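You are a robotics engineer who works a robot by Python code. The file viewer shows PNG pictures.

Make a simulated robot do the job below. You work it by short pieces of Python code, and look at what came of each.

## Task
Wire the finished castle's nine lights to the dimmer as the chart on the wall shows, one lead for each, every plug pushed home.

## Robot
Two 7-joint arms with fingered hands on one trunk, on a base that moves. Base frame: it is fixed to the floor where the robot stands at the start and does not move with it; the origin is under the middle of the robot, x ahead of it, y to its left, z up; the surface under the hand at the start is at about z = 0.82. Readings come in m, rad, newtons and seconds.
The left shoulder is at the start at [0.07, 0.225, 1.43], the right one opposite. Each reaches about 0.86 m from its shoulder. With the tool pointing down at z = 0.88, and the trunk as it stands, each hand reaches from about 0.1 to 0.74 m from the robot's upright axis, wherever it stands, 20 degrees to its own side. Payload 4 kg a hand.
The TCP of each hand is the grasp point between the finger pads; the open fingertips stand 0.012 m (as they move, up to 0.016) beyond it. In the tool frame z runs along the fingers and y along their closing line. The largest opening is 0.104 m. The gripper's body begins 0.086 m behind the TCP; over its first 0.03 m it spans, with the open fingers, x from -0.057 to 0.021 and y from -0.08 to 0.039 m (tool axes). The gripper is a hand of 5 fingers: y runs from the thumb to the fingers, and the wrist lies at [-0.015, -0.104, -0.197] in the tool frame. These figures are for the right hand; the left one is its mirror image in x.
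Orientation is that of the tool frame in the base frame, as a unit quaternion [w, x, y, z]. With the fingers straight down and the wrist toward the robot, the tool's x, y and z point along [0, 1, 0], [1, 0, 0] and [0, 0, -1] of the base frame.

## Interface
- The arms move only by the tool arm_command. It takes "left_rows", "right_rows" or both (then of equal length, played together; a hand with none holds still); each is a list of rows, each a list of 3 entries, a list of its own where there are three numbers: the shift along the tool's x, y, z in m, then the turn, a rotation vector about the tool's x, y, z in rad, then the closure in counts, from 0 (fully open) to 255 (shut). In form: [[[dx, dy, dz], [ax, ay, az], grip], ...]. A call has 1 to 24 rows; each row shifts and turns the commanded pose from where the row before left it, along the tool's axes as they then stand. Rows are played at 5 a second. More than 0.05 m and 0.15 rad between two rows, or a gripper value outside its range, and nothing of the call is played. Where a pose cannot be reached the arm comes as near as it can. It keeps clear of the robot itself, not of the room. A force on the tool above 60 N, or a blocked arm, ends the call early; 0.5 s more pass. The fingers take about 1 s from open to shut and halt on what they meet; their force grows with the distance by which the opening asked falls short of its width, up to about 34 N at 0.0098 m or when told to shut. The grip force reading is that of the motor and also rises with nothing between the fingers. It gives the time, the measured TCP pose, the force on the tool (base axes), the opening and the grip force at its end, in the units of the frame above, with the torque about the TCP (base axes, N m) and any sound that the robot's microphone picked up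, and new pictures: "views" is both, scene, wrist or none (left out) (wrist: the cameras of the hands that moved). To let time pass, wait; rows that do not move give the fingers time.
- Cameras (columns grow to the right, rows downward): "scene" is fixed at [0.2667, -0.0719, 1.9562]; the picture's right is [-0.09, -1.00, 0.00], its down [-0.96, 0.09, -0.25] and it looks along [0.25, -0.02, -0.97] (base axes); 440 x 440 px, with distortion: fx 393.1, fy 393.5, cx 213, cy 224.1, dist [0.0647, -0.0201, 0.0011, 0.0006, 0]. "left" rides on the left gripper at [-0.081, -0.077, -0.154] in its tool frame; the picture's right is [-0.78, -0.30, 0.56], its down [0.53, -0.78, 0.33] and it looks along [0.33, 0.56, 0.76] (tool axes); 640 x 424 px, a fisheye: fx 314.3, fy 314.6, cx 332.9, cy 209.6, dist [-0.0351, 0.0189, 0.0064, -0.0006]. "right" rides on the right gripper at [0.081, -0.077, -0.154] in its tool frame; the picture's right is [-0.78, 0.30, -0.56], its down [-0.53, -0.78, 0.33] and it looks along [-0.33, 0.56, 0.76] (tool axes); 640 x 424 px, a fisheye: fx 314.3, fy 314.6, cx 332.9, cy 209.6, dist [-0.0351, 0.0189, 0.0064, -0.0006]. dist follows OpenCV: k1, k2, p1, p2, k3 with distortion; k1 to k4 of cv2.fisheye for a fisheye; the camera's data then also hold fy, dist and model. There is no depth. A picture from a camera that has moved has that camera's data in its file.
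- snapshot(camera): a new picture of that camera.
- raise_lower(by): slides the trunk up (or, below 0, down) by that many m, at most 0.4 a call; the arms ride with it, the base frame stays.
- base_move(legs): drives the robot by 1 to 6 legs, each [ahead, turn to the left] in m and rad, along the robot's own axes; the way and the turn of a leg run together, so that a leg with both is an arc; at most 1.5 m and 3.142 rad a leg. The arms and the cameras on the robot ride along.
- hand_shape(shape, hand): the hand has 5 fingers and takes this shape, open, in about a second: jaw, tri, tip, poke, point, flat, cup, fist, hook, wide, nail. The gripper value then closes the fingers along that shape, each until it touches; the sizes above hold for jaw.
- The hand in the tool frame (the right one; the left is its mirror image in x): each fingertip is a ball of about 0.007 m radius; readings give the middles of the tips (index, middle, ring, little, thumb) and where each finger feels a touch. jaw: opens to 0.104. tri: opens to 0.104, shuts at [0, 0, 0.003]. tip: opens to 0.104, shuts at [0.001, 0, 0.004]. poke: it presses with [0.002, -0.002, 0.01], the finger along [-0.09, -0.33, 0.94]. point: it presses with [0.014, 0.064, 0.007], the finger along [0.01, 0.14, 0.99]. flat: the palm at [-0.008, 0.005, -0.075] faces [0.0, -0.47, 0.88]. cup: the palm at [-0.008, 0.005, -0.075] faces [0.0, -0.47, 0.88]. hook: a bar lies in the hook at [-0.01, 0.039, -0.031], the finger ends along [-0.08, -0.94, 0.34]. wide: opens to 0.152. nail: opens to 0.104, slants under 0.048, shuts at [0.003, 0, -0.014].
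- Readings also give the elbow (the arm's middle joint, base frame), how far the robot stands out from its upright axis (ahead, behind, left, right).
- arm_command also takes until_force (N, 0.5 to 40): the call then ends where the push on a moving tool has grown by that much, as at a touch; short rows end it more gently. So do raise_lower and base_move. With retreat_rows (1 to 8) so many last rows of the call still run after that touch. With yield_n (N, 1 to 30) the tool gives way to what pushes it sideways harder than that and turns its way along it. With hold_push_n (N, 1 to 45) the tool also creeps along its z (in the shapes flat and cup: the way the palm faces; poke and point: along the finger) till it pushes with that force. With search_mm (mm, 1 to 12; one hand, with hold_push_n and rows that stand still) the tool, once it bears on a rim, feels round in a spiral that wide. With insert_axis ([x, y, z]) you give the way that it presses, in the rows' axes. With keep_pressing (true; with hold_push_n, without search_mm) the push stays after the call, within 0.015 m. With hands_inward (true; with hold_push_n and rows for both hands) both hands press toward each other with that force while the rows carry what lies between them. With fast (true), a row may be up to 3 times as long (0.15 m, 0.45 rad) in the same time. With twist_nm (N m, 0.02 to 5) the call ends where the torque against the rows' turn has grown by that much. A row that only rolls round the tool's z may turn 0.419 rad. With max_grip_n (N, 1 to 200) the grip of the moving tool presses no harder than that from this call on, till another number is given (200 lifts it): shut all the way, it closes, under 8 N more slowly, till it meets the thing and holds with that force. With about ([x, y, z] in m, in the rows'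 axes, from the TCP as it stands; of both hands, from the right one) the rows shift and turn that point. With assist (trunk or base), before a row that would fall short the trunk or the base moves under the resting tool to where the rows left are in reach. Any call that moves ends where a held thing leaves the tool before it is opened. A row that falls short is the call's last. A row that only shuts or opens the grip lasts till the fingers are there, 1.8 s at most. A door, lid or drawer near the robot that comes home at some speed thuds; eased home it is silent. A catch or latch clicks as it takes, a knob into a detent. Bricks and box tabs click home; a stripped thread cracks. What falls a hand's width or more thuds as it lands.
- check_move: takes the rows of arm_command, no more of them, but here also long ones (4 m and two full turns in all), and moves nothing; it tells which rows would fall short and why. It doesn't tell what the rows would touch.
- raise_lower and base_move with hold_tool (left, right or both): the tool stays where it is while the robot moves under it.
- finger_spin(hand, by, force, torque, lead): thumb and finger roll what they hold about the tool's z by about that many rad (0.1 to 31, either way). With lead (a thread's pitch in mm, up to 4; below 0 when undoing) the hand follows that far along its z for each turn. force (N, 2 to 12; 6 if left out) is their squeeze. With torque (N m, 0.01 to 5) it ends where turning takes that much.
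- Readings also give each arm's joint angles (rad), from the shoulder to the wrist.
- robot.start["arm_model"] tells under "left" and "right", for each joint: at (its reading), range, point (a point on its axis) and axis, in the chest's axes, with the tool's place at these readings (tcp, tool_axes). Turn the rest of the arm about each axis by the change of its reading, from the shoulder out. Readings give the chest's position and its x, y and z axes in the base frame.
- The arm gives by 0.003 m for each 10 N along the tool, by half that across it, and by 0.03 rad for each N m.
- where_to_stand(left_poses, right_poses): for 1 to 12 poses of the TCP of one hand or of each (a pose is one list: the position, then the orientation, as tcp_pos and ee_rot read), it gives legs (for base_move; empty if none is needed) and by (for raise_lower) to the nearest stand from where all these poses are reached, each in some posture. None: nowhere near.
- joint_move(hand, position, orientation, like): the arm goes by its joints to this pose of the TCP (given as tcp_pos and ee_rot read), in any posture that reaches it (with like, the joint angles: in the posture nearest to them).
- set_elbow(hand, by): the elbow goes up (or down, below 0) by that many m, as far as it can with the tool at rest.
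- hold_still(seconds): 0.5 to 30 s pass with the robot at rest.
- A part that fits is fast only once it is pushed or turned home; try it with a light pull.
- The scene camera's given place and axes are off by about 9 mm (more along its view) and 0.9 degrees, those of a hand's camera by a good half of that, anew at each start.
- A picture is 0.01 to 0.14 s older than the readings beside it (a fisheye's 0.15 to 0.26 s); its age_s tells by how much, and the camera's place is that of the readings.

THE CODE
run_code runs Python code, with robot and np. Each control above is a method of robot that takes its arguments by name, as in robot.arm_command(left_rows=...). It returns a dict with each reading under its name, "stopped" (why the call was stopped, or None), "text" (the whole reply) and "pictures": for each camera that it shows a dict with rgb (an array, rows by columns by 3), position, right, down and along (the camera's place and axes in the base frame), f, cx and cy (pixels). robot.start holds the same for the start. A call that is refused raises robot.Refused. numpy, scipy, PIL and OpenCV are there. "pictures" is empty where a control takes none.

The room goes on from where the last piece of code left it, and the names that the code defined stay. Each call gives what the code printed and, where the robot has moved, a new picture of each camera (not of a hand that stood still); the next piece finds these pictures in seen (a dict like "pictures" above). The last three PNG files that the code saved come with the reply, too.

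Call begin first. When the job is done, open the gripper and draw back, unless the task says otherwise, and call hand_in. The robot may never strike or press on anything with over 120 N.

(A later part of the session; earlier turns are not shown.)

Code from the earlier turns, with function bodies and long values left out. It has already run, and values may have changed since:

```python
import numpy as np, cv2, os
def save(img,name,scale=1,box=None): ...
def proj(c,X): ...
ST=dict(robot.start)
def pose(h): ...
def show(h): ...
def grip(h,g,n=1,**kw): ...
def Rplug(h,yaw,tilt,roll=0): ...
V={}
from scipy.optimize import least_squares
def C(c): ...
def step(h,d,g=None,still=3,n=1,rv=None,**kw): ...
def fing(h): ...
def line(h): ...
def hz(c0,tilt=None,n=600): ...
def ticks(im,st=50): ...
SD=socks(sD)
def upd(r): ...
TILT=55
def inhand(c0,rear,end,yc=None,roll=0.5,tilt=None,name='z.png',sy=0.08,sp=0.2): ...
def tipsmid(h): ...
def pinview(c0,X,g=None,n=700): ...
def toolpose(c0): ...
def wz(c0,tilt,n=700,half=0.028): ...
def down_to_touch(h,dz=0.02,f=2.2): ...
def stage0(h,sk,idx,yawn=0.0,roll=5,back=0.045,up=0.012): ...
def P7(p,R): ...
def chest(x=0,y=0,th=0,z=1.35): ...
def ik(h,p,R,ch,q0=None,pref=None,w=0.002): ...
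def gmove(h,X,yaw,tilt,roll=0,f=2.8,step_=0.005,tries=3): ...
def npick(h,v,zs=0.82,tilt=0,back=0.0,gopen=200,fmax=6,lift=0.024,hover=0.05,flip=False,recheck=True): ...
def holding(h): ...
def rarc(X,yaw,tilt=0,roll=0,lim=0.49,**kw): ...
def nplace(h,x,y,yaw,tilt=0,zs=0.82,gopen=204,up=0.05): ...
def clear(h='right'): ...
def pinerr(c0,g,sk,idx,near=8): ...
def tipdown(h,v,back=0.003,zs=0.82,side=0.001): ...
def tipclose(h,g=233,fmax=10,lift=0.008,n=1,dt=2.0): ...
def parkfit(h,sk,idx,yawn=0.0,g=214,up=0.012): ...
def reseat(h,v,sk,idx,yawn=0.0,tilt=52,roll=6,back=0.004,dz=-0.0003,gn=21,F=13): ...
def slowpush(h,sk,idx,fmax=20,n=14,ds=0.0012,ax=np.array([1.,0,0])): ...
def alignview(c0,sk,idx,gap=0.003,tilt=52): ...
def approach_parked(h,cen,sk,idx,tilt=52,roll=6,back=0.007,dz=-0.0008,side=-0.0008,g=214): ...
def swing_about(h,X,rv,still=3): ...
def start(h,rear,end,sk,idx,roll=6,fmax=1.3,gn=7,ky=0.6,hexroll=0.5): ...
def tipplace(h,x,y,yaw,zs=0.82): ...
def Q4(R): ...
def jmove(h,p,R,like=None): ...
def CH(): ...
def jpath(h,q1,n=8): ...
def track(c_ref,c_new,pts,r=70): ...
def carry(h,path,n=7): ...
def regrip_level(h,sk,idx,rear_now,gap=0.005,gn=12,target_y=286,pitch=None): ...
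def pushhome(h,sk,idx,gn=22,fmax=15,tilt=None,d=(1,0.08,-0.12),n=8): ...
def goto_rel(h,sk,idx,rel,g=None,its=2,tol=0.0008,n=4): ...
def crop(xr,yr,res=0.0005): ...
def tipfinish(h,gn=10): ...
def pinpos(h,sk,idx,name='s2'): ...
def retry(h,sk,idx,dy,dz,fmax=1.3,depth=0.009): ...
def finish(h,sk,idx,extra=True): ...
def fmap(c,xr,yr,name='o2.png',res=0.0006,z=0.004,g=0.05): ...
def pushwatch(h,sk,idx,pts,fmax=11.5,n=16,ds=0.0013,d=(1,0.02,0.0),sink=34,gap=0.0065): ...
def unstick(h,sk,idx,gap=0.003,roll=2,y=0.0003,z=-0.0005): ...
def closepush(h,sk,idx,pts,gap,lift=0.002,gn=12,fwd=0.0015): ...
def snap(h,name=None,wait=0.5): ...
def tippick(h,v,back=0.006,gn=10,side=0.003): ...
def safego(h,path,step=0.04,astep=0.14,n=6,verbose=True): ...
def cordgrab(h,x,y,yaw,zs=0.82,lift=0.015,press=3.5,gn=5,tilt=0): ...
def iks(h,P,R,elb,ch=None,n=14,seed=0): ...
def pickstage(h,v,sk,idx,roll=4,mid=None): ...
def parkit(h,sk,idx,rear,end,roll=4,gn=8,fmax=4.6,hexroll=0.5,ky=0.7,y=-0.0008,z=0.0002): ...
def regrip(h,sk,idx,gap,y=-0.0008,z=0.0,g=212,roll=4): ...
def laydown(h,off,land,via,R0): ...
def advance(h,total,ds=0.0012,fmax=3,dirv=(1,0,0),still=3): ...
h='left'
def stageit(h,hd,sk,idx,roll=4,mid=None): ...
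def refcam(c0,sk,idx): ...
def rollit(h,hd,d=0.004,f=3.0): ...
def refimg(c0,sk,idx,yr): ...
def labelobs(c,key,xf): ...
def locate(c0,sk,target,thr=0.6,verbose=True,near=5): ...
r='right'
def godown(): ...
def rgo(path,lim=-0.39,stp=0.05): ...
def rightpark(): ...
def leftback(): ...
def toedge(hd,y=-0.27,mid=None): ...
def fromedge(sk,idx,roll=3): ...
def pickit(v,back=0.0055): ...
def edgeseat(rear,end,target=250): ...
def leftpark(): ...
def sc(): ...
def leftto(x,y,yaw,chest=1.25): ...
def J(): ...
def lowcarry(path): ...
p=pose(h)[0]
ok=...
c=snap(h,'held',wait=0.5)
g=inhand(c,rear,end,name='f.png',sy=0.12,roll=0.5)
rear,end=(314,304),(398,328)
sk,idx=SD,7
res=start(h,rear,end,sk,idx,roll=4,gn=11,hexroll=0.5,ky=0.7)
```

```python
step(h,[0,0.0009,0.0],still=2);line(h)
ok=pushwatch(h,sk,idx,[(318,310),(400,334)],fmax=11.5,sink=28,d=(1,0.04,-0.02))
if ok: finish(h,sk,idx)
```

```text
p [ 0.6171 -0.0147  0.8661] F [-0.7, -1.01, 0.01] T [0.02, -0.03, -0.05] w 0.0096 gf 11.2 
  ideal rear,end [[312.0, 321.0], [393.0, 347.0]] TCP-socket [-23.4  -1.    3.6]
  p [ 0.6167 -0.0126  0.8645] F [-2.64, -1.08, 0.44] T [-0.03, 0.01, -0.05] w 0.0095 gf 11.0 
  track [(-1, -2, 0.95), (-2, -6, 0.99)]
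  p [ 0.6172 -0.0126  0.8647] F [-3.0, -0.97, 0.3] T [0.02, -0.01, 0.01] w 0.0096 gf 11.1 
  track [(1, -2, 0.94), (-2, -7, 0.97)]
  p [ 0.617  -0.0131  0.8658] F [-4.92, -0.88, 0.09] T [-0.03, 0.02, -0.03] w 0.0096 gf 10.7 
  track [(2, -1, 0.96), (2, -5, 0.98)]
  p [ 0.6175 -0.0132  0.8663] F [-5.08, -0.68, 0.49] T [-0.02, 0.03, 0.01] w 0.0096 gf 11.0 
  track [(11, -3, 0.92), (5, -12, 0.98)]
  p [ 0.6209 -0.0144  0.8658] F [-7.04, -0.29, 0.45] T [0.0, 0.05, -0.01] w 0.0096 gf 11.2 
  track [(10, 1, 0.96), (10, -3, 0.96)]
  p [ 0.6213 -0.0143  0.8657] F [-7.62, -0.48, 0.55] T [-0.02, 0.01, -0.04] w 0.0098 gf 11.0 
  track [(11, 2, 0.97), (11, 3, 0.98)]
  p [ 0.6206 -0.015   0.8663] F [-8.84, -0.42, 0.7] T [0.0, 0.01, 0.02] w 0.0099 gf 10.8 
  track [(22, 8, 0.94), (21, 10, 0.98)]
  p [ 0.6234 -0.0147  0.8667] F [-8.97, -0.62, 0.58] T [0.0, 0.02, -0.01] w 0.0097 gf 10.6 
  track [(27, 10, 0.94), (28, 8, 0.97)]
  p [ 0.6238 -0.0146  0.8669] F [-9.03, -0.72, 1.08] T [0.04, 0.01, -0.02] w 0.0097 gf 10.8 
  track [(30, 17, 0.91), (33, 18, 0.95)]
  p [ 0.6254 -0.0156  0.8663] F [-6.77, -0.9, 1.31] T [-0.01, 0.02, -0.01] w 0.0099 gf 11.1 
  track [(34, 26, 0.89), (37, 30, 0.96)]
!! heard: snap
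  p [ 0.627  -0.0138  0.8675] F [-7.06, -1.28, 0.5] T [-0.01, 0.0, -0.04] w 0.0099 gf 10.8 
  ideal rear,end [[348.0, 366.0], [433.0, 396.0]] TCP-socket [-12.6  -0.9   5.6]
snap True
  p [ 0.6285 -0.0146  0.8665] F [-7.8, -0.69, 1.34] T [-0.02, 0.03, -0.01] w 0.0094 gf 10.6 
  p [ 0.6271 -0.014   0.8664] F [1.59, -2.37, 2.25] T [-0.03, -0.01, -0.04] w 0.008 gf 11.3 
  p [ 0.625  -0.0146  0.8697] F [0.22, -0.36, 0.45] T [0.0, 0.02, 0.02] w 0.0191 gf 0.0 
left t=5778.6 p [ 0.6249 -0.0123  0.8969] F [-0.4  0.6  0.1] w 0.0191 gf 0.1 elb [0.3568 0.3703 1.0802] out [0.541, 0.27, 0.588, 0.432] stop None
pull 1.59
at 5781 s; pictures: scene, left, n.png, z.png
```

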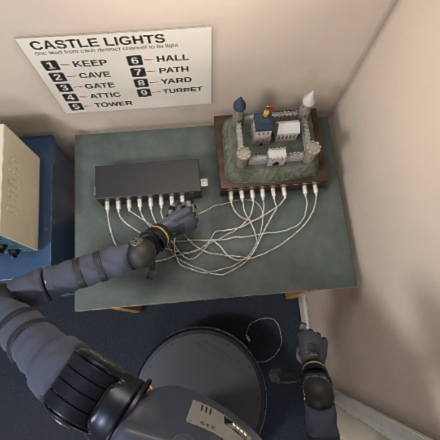

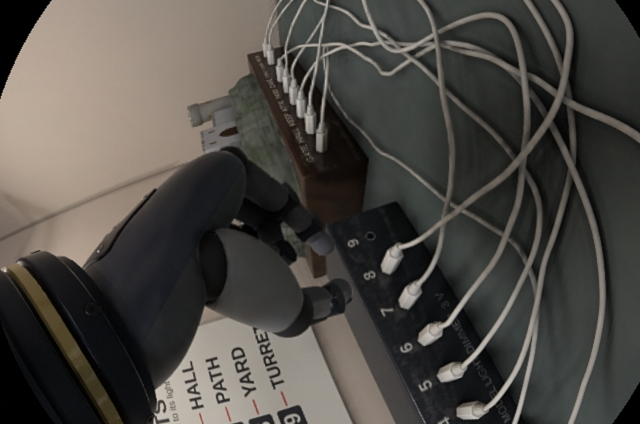

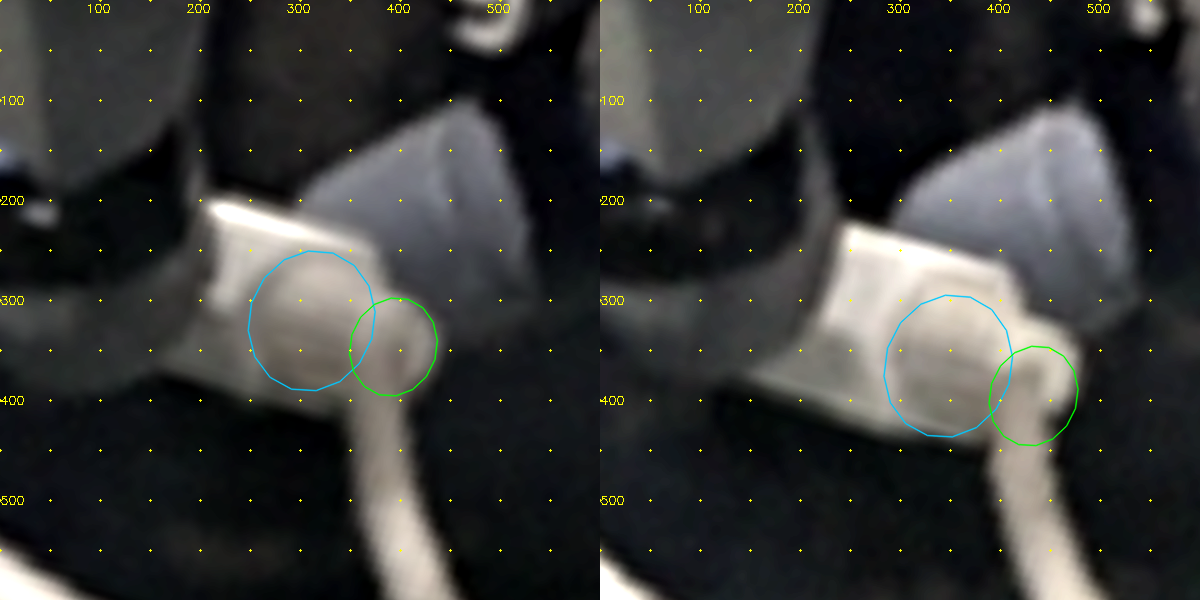

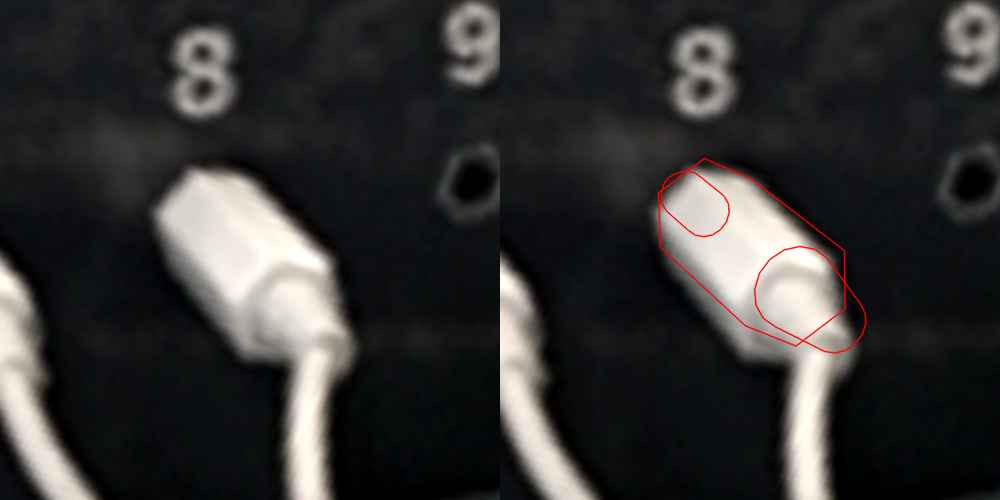

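```python
print(pose(h),pose(r),ST['chest position'])
```

```text
(array([ 0.594 , -0.0124,  0.9102]), array([[ 0.5881, -0.0102,  0.8087],
       [-0.0682, -0.997 ,  0.0371],
       [ 0.8059, -0.077 , -0.587 ]])) (array([ 0.2008, -0.3192,  0.751 ]), array([[ 0.258 ,  0.9661, -0.0007],
       [ 0.9661, -0.258 , -0.0056],
       [-0.0056,  0.0007, -1.    ]])) [-0.0012, -0.0001, 1.2521]
at 5781 s; pictures: none, as the robot has not moved
```

```python
ok=safego(h,[([0.53,-0.05,0.96],Rplug(h,0,TILT,0))])
upd(robot.raise_lower(by=1.432-ST['chest position'][2]));clear(h);clear(r)
ok=ok and safego(h,[([0.46,-0.08,1.06],Rplug(h,25,25,0))])
print(ok and leftpark())
c=snap(r,'F');fmap(c,(0.0,0.45),(-0.52,-0.1))
```

```text
left elbow [0.3393, 0.3603, 1.0524] wrist [0.377 0.056 1.086] cam [0.357 0.029 0.983] tcp [ 0.529 -0.049  0.961]
   left elbow [0.336, 0.3587, 1.2329] wrist [0.379 0.055 1.266] cam [0.358 0.028 1.163] tcp [ 0.53 -0.05  1.14]
   right elbow [-0.2181, -0.2866, 1.1419] wrist [ 0.097 -0.306  1.126] cam [ 0.148 -0.22   1.083] tcp [ 0.201 -0.319  0.929]
   left elbow [0.2811, 0.2706, 1.1382] wrist [ 0.353 -0.014  1.242] cam [ 0.302 -0.067  1.162] tcp [ 0.461 -0.079  1.058]
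   left elbow [-0.0777, 0.278, 1.2815] wrist [0.112 0.356 1.048] cam [0.139 0.26  1.006] tcp [0.215 0.34  0.851]
True
at 5801 s; pictures: scene, right, left, o2.png
```

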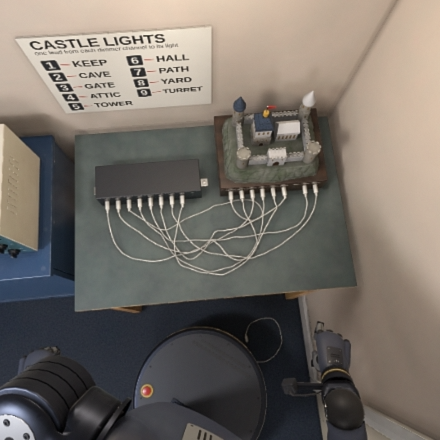

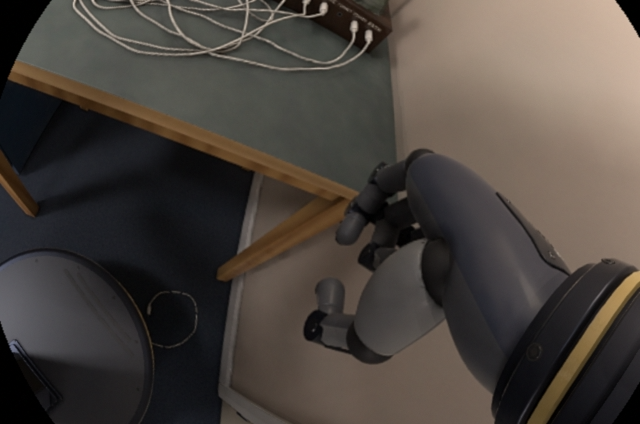

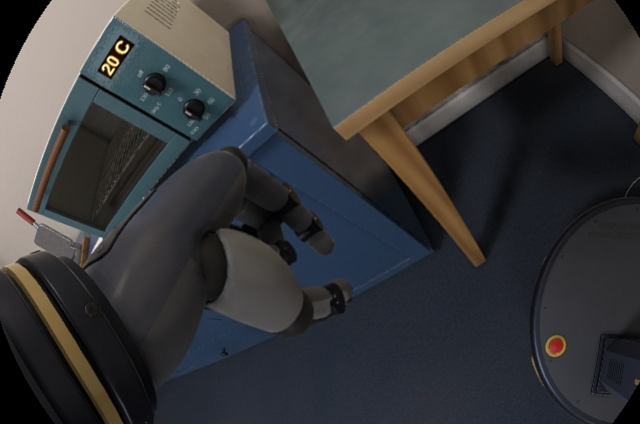

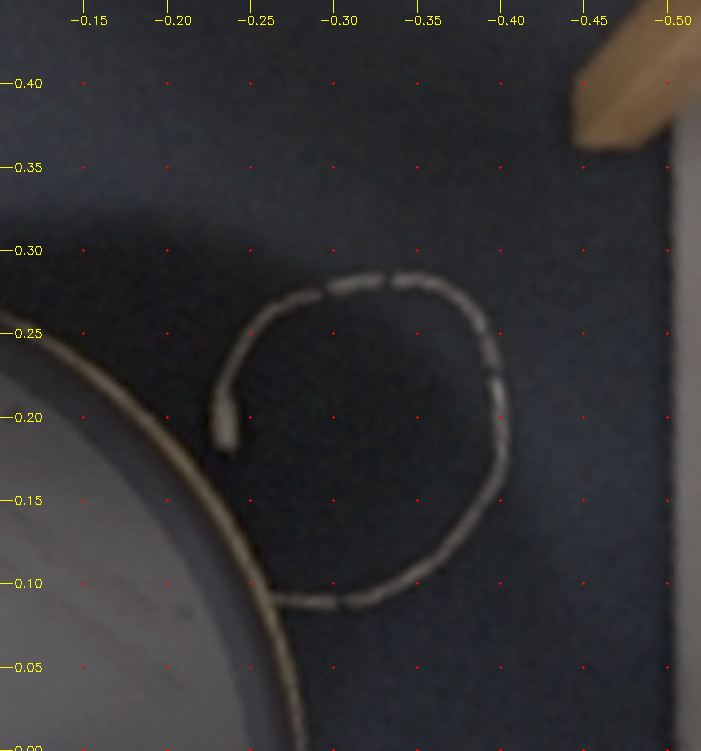

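```python
godown()
rarc([0.26,-0.34,0.40],-75)
c=snap(r,'F');fmap(c,(0.0,0.42),(-0.50,-0.1));print(ST['chest position'])
```

```text
right t=5807.1 p [ 0.2149 -0.3395  0.7853] F [-0.1  0.2 -0.5] w 0.0229 gf 0.0 elb [-0.1642 -0.3263  1.1288] out [0.427, 0.298, 0.466, 0.438] stop None
right t=5809.5 p [ 0.2258 -0.3383  0.6956] F [-0.4 -0.3  0.6] w 0.0229 gf 0.1 elb [-0.0902 -0.3309  1.1167] out [0.434, 0.298, 0.466, 0.402] stop None
right t=5815.1 p [ 0.2262 -0.3382  0.2968] F [-0.1 -0.6  0.8] w 0.0229 gf 0.0 elb [-0.0922 -0.3309  0.719 ] out [0.433, 0.298, 0.466, 0.402] stop None
   left elbow [-0.0757, 0.2807, 0.8847] wrist [0.112 0.356 0.648] cam [0.139 0.26  0.606] tcp [0.215 0.34  0.451]
  lowered elbow [-0.1061, -0.3484, 0.724]
right t=5819.1 p [ 0.2614 -0.3409  0.3844] F [0.  0.3 0.4] w 0.0229 gf 0.2 elb [-0.1061 -0.3484  0.724 ] out [0.474, 0.299, 0.466, 0.426] stop None
[-0.0009, -0.0003, 1.0311]
at 5820 s; pictures: scene, right, left, o2.png
```

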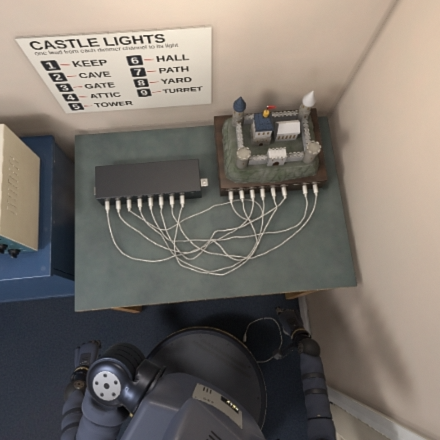

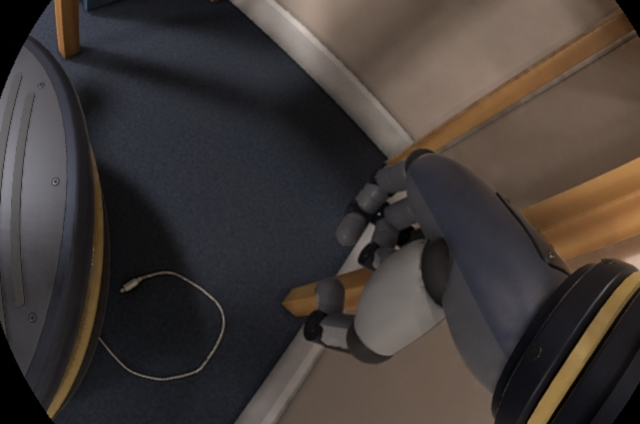

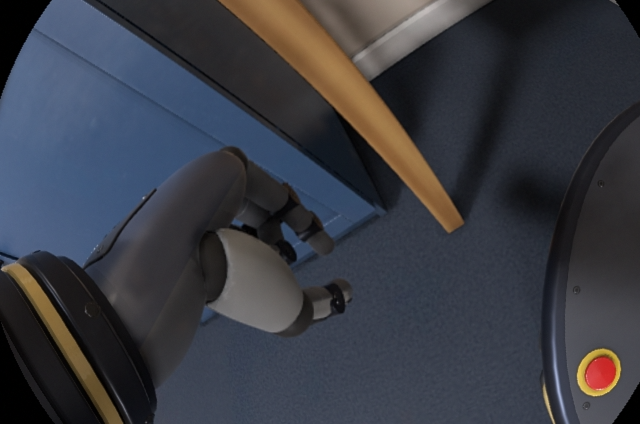

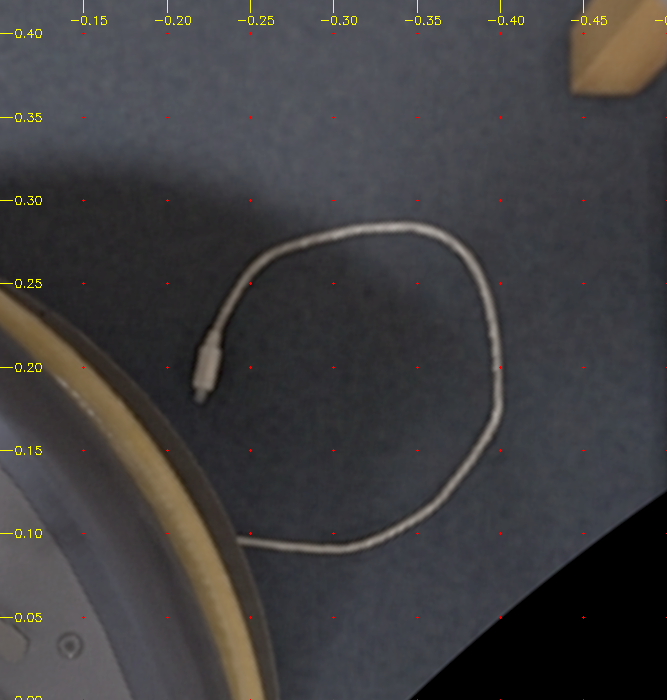

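```python
upd(robot.raise_lower(by=-0.22));show(r);clear('left')
rarc([0.28,-0.325,0.22],-72)
upd(robot.raise_lower(by=0.66-ST['chest position'][2]));show(r);clear('left');clear(r)
rarc([0.28,-0.32,0.055],-72);clear(r)
c=snap(r,'F');fmap(c,(0.16,0.36),(-0.42,-0.2),res=0.0003,g=0.02,z=0.002)
```

```text
right t=5826.4 p [ 0.2606 -0.3406  0.1649] F [ 0.5 -0.1  1.1] w 0.0229 gf 0.1 elb [-0.1072 -0.3496  0.5079] out [0.473, 0.298, 0.466, 0.426] stop None
   left elbow [-0.0791, 0.2798, 0.6644] wrist [0.112 0.356 0.43 ] cam [0.139 0.26  0.387] tcp [0.215 0.34  0.233]
right t=5827.6 p [ 0.282  -0.328   0.2047] F [-0.1  0.4  0.2] w 0.0229 gf 0.0 elb [-0.1004 -0.3558  0.5108] out [0.484, 0.298, 0.466, 0.427] stop None
right t=5830.3 p [ 0.2826 -0.3282  0.0534] F [0.  0.3 1.1] w 0.0229 gf 0.1 elb [-0.1009 -0.3527  0.3547] out [0.484, 0.298, 0.466, 0.427] stop None
   left elbow [-0.0756, 0.28, 0.5077] wrist [0.111 0.356 0.275] cam [0.138 0.26  0.232] tcp [0.214 0.34  0.078]
   right elbow [-0.1009, -0.3527, 0.3547] wrist [ 0.188 -0.375  0.25 ] cam [ 0.184 -0.276  0.208] tcp [ 0.283 -0.328  0.053]
right t=5831.2 p [ 0.2818 -0.3224  0.0398] F [ 0.5 -0.6  0.5] w 0.0229 gf 0.0 elb [-0.101  -0.3484  0.3534] out [0.48, 0.298, 0.466, 0.42] stop None
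   right elbow [-0.101, -0.3484, 0.3534] wrist [ 0.188 -0.368  0.237] cam [ 0.184 -0.269  0.194] tcp [ 0.282 -0.322  0.04 ]
at 5832 s; pictures: scene, right, left, o2.png
```

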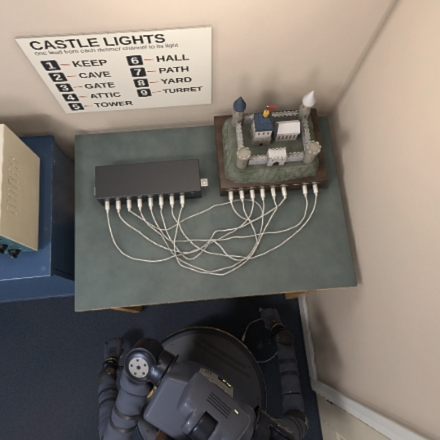

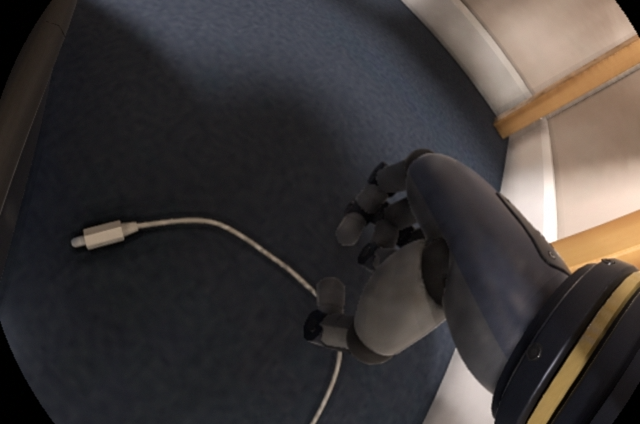

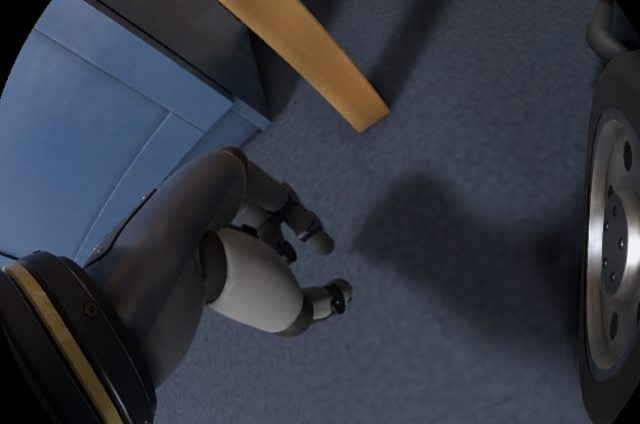

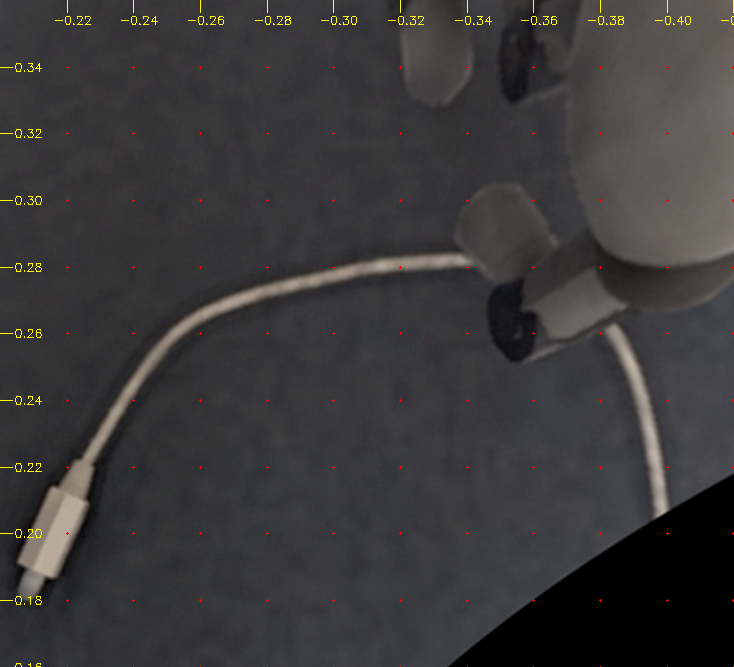

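```python
cordgrab(r,0.279,-0.311,-72,zs=0,lift=0.02);clear(r);clear('left')
```

```text
p [ 0.281  -0.3141 -0.0069] F [-0.54, 0.23, 0.93] T [-0.01, -0.01, 0.01] w 0.0162 gf 0.0 
  touch [[0.0073, 0.0108, -0.0068], None, None, None, None]
[ 0.2951 -0.306   0.0078] [ 0.2651 -0.3173  0.0092]
  w 0.0002 gf 5.0 idx [0.0032, 0.0048, -0.0134] th [0.0024, -0.0072, -0.0135] touch [[0.0074, 0.0069, -0.0063], None, None, None, None] F [1.27, 0.94, 4.27]
  w 0.0002 gf 5.1 idx [0.0039, 0.0048, -0.0116] th [0.0024, -0.0072, -0.0135] touch None F [-0.18, 0.19, 0.32]
   right elbow [-0.0896, -0.339, 0.3517] wrist [ 0.186 -0.361  0.209] cam [ 0.182 -0.262  0.167] tcp [ 0.28  -0.314  0.012]
   left elbow [-0.0756, 0.28, 0.5077] wrist [0.111 0.356 0.275] cam [0.138 0.26  0.232] tcp [0.214 0.34  0.077]
at 5846 s; pictures: scene, right, n.png
```

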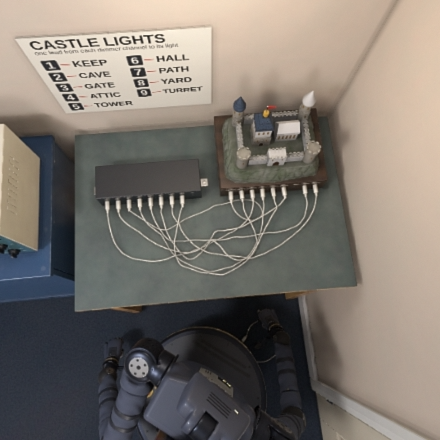

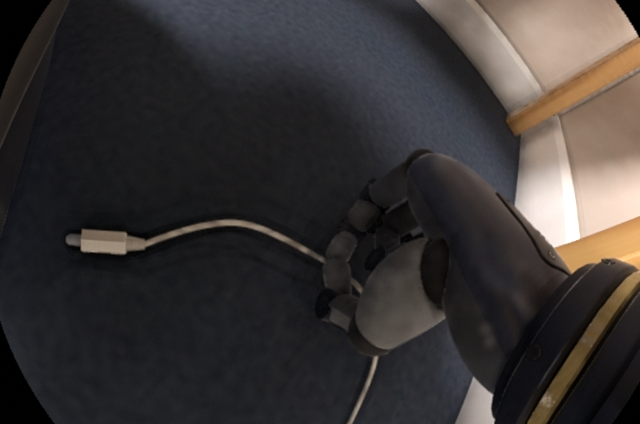

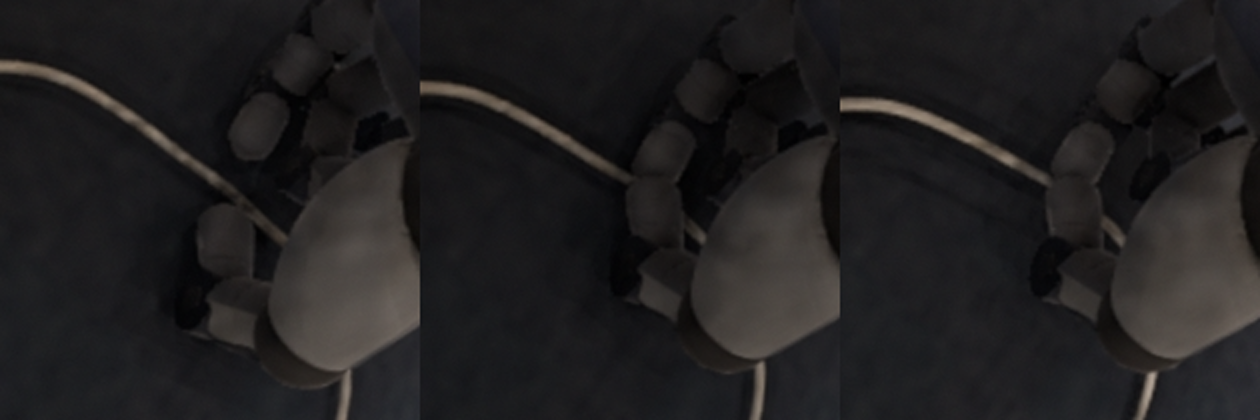

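```python
gmove(r,[0.282,-0.325,0.07],-70,0,f=2.5,step_=0.006);fing(r)
c0=snap(r,'F')
rarc([0.28,-0.335,0.16],-68);fing(r)
c=snap(r,'F');save(np.hstack([c0['rgb'],c['rgb']]),'n.png')
```

```text
w 0.0002 gf 4.9 idx [0.0039, 0.0048, -0.0116] th [0.0024, -0.0072, -0.0135] touch None F None
  lowered elbow [-0.1055, -0.2948, 0.3411]
right t=5856.1 p [ 0.2826 -0.3384  0.1459] F [-0.2 -0.5 -0.5] w 0.0002 gf 5.7 elb [-0.1055 -0.2948  0.3411] out [0.491, 0.298, 0.466, 0.367] stop None
  w 0.0002 gf 5.7 idx [0.0039, 0.0048, -0.0116] th [0.0024, -0.0072, -0.0135] touch None F None
at 5857 s; pictures: scene, right, n.png
```

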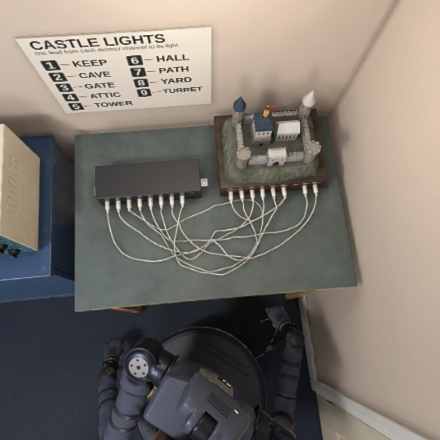

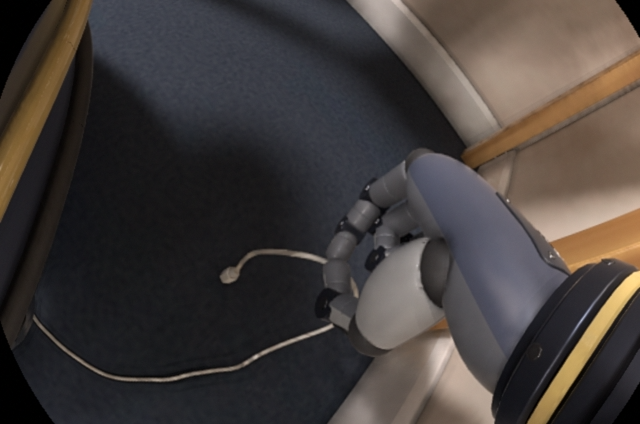

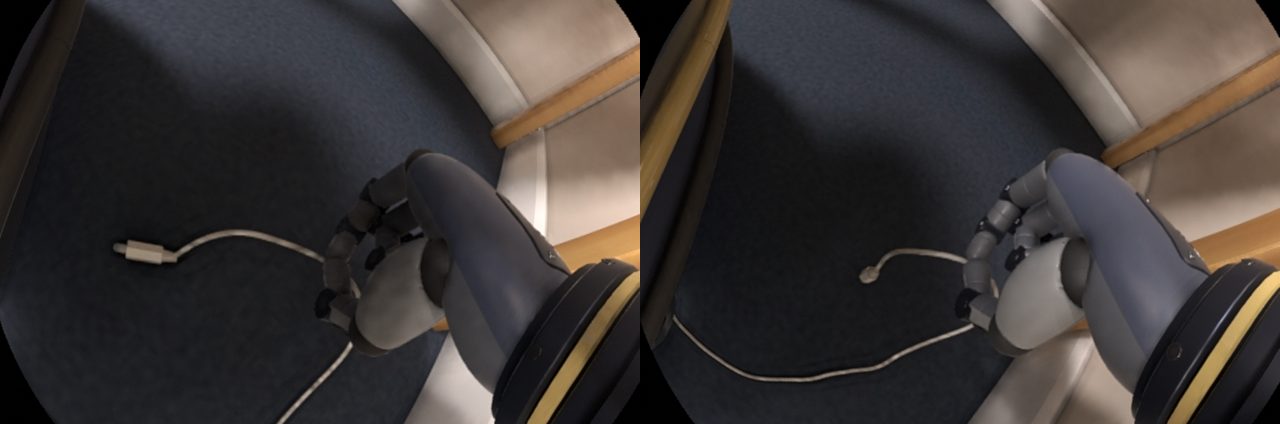

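```python
ims=[]
upd(robot.raise_lower(by=0.06,until_force=2.5));show(r);ims.append(snap(r,'F')['rgb'])
upd(robot.raise_lower(by=0.06,until_force=2.5));show(r);ims.append(snap(r,'F')['rgb'])
save(np.hstack(ims),'n.png')
```

```text
right t=5861.9 p [ 0.2823 -0.3389  0.2043] F [-1.1  0.5  0.4] w 0.0002 gf 4.2 elb [-0.1034 -0.2961  0.4004] out [0.491, 0.298, 0.466, 0.368] stop None
right t=5867.8 p [ 0.2831 -0.3374  0.2654] F [-0.6  0.5 -0.1] w 0.0002 gf 4.9 elb [-0.1024 -0.2952  0.4579] out [0.491, 0.298, 0.466, 0.367] stop None
at 5868 s; pictures: scene, right, left, n.png
```

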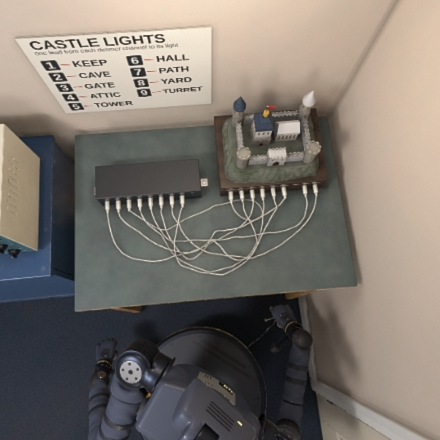

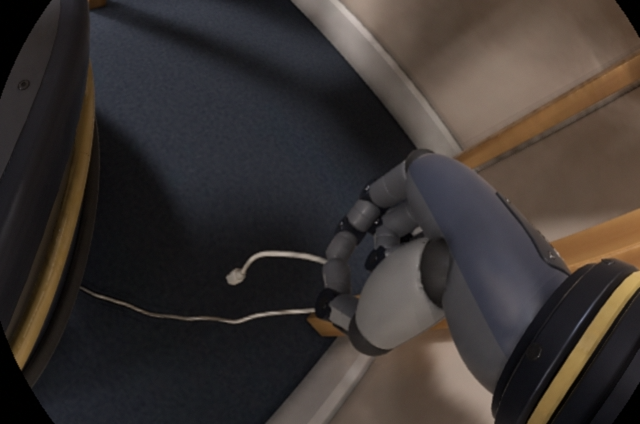

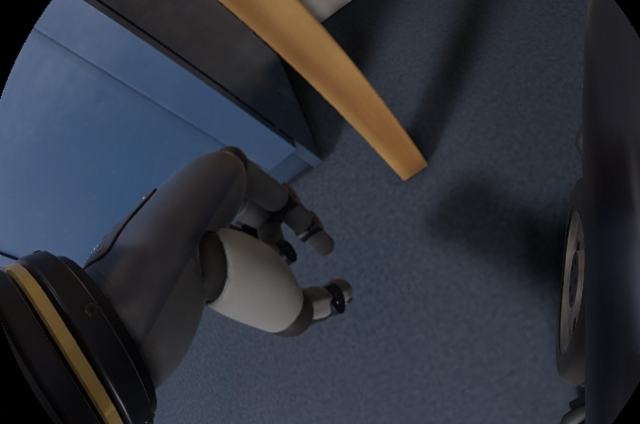

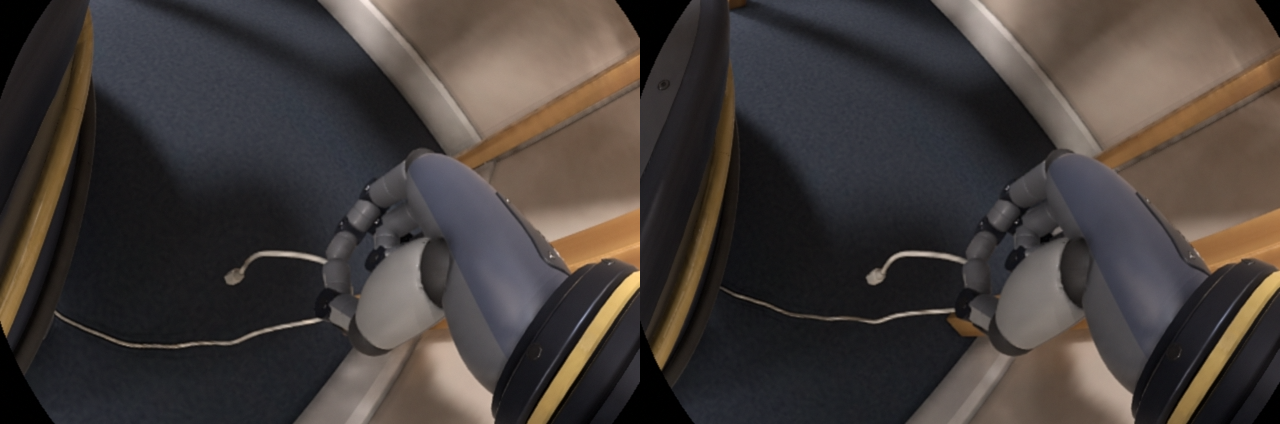

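```python
ims=[]
for k in range(2):
    upd(robot.raise_lower(by=0.08,until_force=2.5));show(r);ims.append(snap(r,'F')['rgb'])
    if ST['stopped']: break
save(np.hstack(ims),'n.png')
```

```text
right t=5873.9 p [ 0.2837 -0.3385  0.3455] F [-1.1 -0.3 -1.1] w 0.0002 gf 5.2 elb [-0.1075 -0.2942  0.5369] out [0.491, 0.298, 0.466, 0.368] stop None
right t=5880.9 p [ 0.2825 -0.3381  0.4265] F [ 0.2  0.9 -0.5] w 0.0002 gf 4.6 elb [-0.0993 -0.2951  0.6158] out [0.491, 0.298, 0.466, 0.367] stop None
at 5882 s; pictures: scene, right, left, n.png
```

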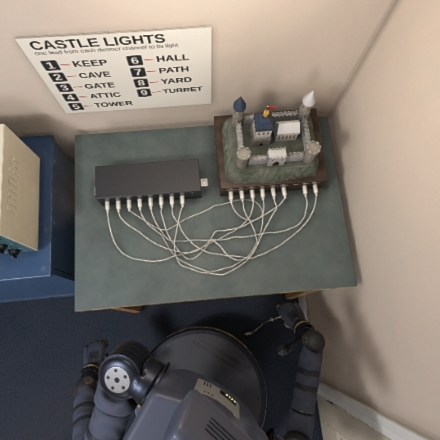

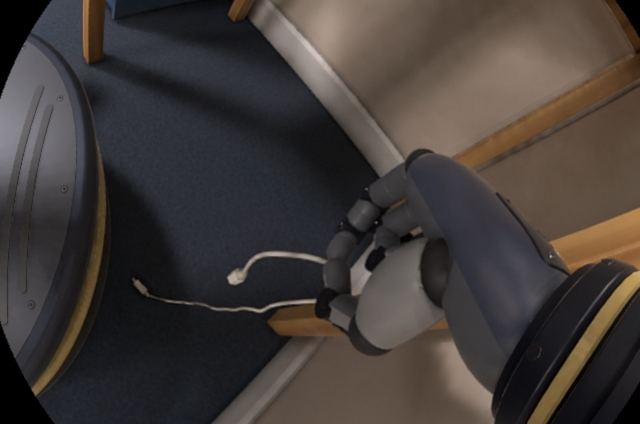

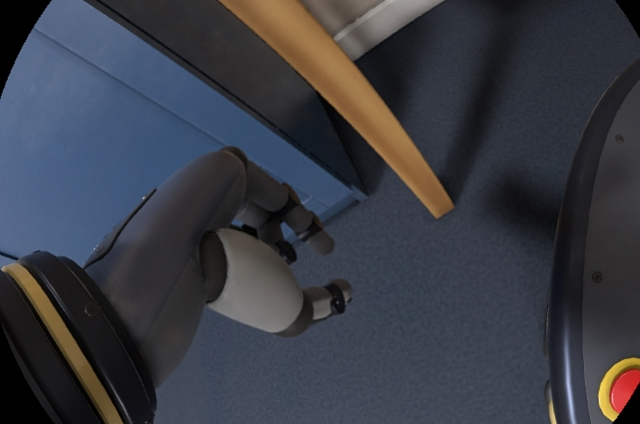

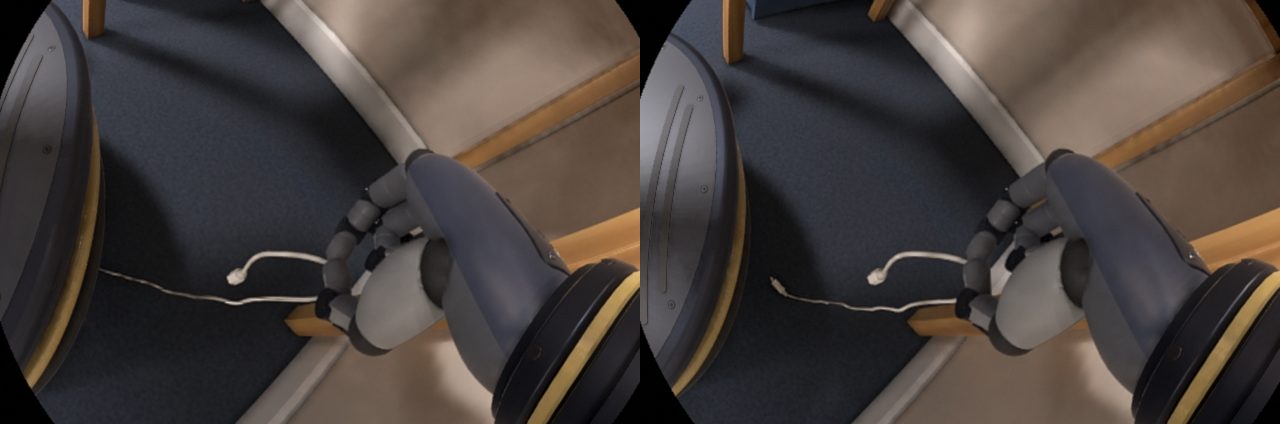

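```python
rarc([0.24,-0.31,0.45],-90);ims=[]
for k in range(3):
    upd(robot.raise_lower(by=(1.44-ST['chest position'][2])/(3-k)));show(r);ims.append(snap(r,'F')['rgb'][150:,100:480])
    if ST['stopped']: break
save(np.hstack(ims),'n.png');clear('left');fing(r)
```

```text
right t=5886.7 p [ 0.24   -0.3141  0.4345] F [-0.2  0.4 -0.9] w 0.0002 gf 4.8 elb [-0.1633 -0.2478  0.6255] out [0.433, 0.298, 0.466, 0.359] stop None
right t=5889.3 p [ 0.2409 -0.3137  0.6019] F [ 0.3  0.2 -0.1] w 0.0002 gf 5.1 elb [-0.1626 -0.2462  0.7914] out [0.433, 0.297, 0.466, 0.358] stop None
right t=5893.1 p [ 0.2408 -0.3135  0.7685] F [ 0.2  0.  -0.6] w 0.0002 gf 4.6 elb [-0.1605 -0.2461  0.9548] out [0.433, 0.298, 0.466, 0.358] stop None
right t=5896.5 p [ 0.2403 -0.3141  0.9357] F [ 0.4  0.  -0.6] w 0.0002 gf 5.5 elb [-0.163  -0.2434  1.118 ] out [0.433, 0.298, 0.466, 0.359] stop None
   left elbow [-0.0776, 0.2817, 1.2951] wrist [0.11  0.355 1.055] cam [0.137 0.259 1.013] tcp [0.213 0.339 0.858]
  w 0.0002 gf 4.9 idx [0.0039, 0.0048, -0.0116] th [0.0024, -0.0072, -0.0135] touch None F [0.22, -0.17, 0.01]
at 5898 s; pictures: scene, right, left, n.png
```

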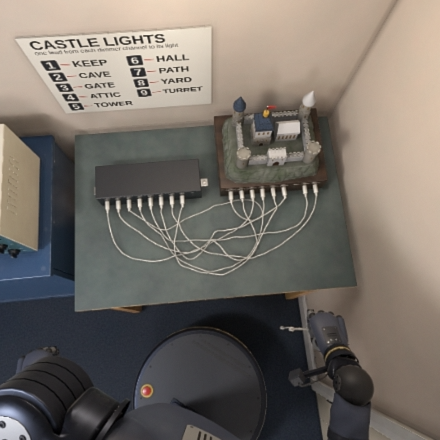

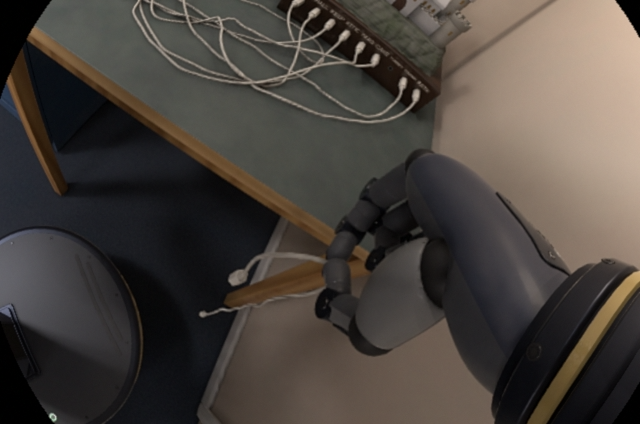

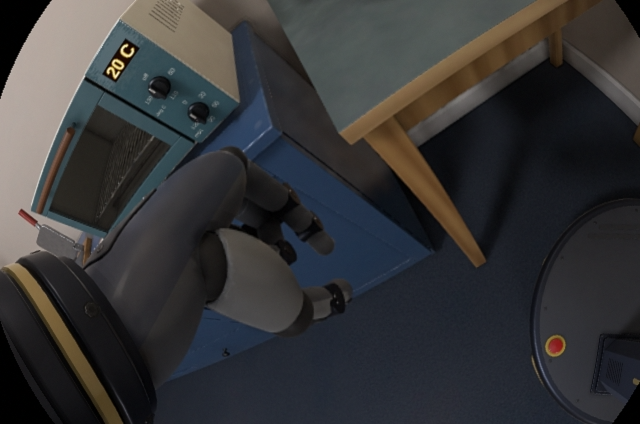

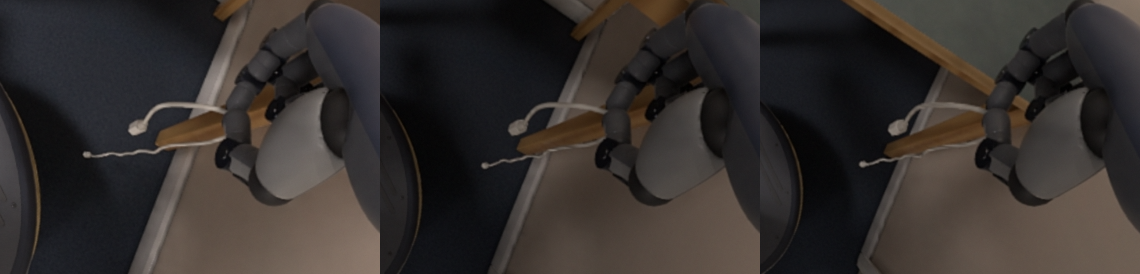

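```python
ok=rgo([([0.27,-0.22,1.04],Rplug(r,-80,0,-8)),([0.30,-0.10,1.2],Rplug(r,-68,0,-13)),([0.305,-0.07,1.33],Rplug(r,-68,0,-18))],lim=-0.385);print(ok);fing(r)
```

```text
   right elbow [-0.1454, -0.248, 1.1208] wrist [ 0.145 -0.259  1.222] cam [ 0.16  -0.158  1.183] tcp [ 0.271 -0.221  1.042]
   right elbow [0.033, -0.3379, 1.1505] wrist [ 0.171 -0.17   1.37 ] cam [ 0.169 -0.067  1.333] tcp [ 0.301 -0.102  1.201]
  lowered [0.1292, -0.3578, 1.214]
   right elbow [0.1742, -0.3787, 1.2833] wrist [ 0.16  -0.142  1.487] cam [ 0.161 -0.039  1.453] tcp [ 0.304 -0.071  1.331]
True
  w 0.0002 gf 5.0 idx [0.0039, 0.0048, -0.0116] th [0.0024, -0.0072, -0.0135] touch None F None
at 5912 s; pictures: scene, right
```

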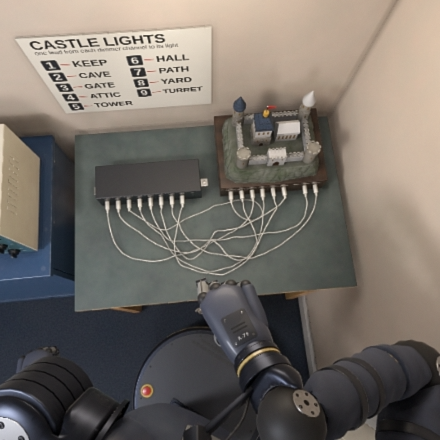

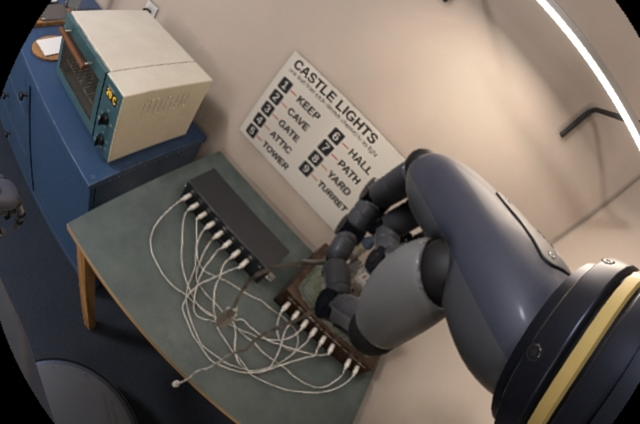

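```python
cs=snap('scene',wait=0);cr=V['F']
def tri(obs,x0):
    so=least_squares(lambda X:np.concatenate([(proj(C(c),X)[0]-np.array(u)) for c,u in obs]),x0);return so.x,so.fun.round(1)
print(tri([(cs,(282,328)),(cr,(203,314))],[0.24,-0.33,0.5]),cr['tcp'])
print(tri([(cs,(290,328)),(cr,(237,277))],[0.24,-0.28,0.82]))
c=snap(r,'F2')
for z in (0.8,0.85,0.9):
    so=least_squares(lambda X:proj(C(c),[X[0],X[1],z])[0]-np.array([176,384]),[0.3,-0.1]);print(z,so.x)
save(c['rgb'][230:424,130:400],'z.png',3)
```

```text
(array([ 0.2388, -0.3259,  0.4639]), array([ 1.1, -0.3, -0.6, -0.1])) [ 0.2402 -0.3141  0.9361]
(array([ 0.243 , -0.2891,  0.8154]), array([ 1.4, -0.2, -0.4, -0.2]))
0.8 [ 0.3195 -0.0976]
0.85 [ 0.3077 -0.0932]
0.9 [ 0.2958 -0.0889]
at 5914 s; pictures: scene, z.png
```

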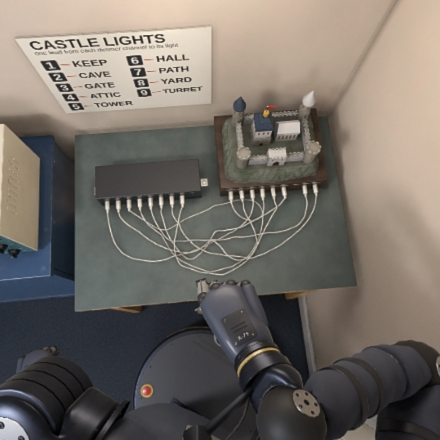

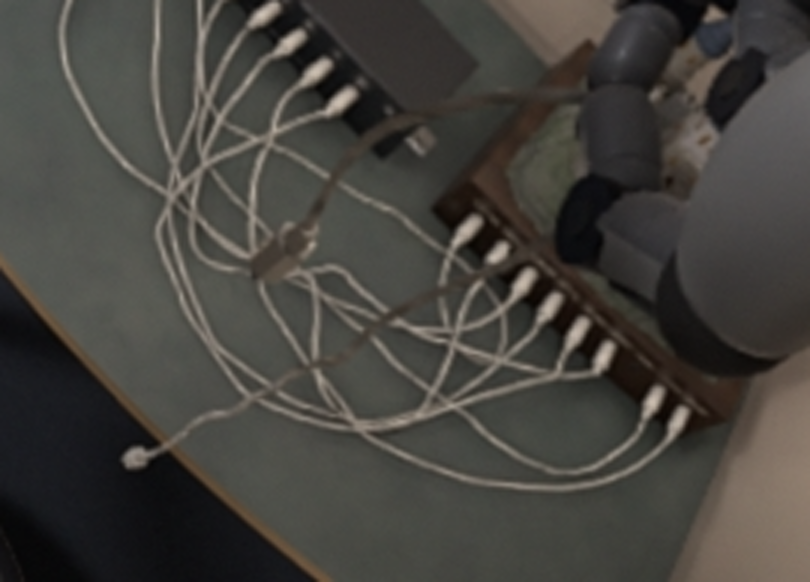

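```python
ok=rgo([([0.32,-0.07,1.395],Rplug(r,-68,0,-21)),([0.44,-0.08,1.395],Rplug(r,-75,0,-38)),([0.57,-0.065,1.385],Rplug(r,-75,0,-46))],lim=-0.385);print(ok);fing(r)
c=snap(r,'F2',wait=2);cs=snap('scene',wait=0)
print(proj(C(c),[[0.575,-0.075,0.82],[0.575,-0.085,0.91]]),proj(C(cs),[[0.575,-0.075,0.82],[0.575,-0.085,0.91]]))
save(c['rgb'][230:424,130:400],'z.png',3)
```

```text
lowered [0.1916, -0.3661, 1.3001]
   right elbow [0.2006, -0.3846, 1.3473] wrist [ 0.168 -0.146  1.541] cam [ 0.171 -0.042  1.51 ] tcp [ 0.319 -0.071  1.394]
  lowered [0.1901, -0.3856, 1.3205]
  lowered [0.1843, -0.3629, 1.2845]
   right elbow [0.1771, -0.375, 1.2851] wrist [ 0.247 -0.149  1.486] cam [ 0.268 -0.044  1.469] tcp [ 0.439 -0.082  1.394]
   right elbow [0.2014, -0.3767, 1.3425] wrist [ 0.368 -0.134  1.447] cam [ 0.391 -0.029  1.436] tcp [ 0.57  -0.064  1.385]
True
  w 0.0002 gf 4.9 idx [0.0039, 0.0048, -0.0116] th [0.0024, -0.0072, -0.0135] touch None F None
[[131.3559 510.2733]
 [148.6811 502.1766]] [[204.7159 219.4275]
 [207.6472 210.629 ]]
at 5929 s; pictures: scene, right, z.png
```

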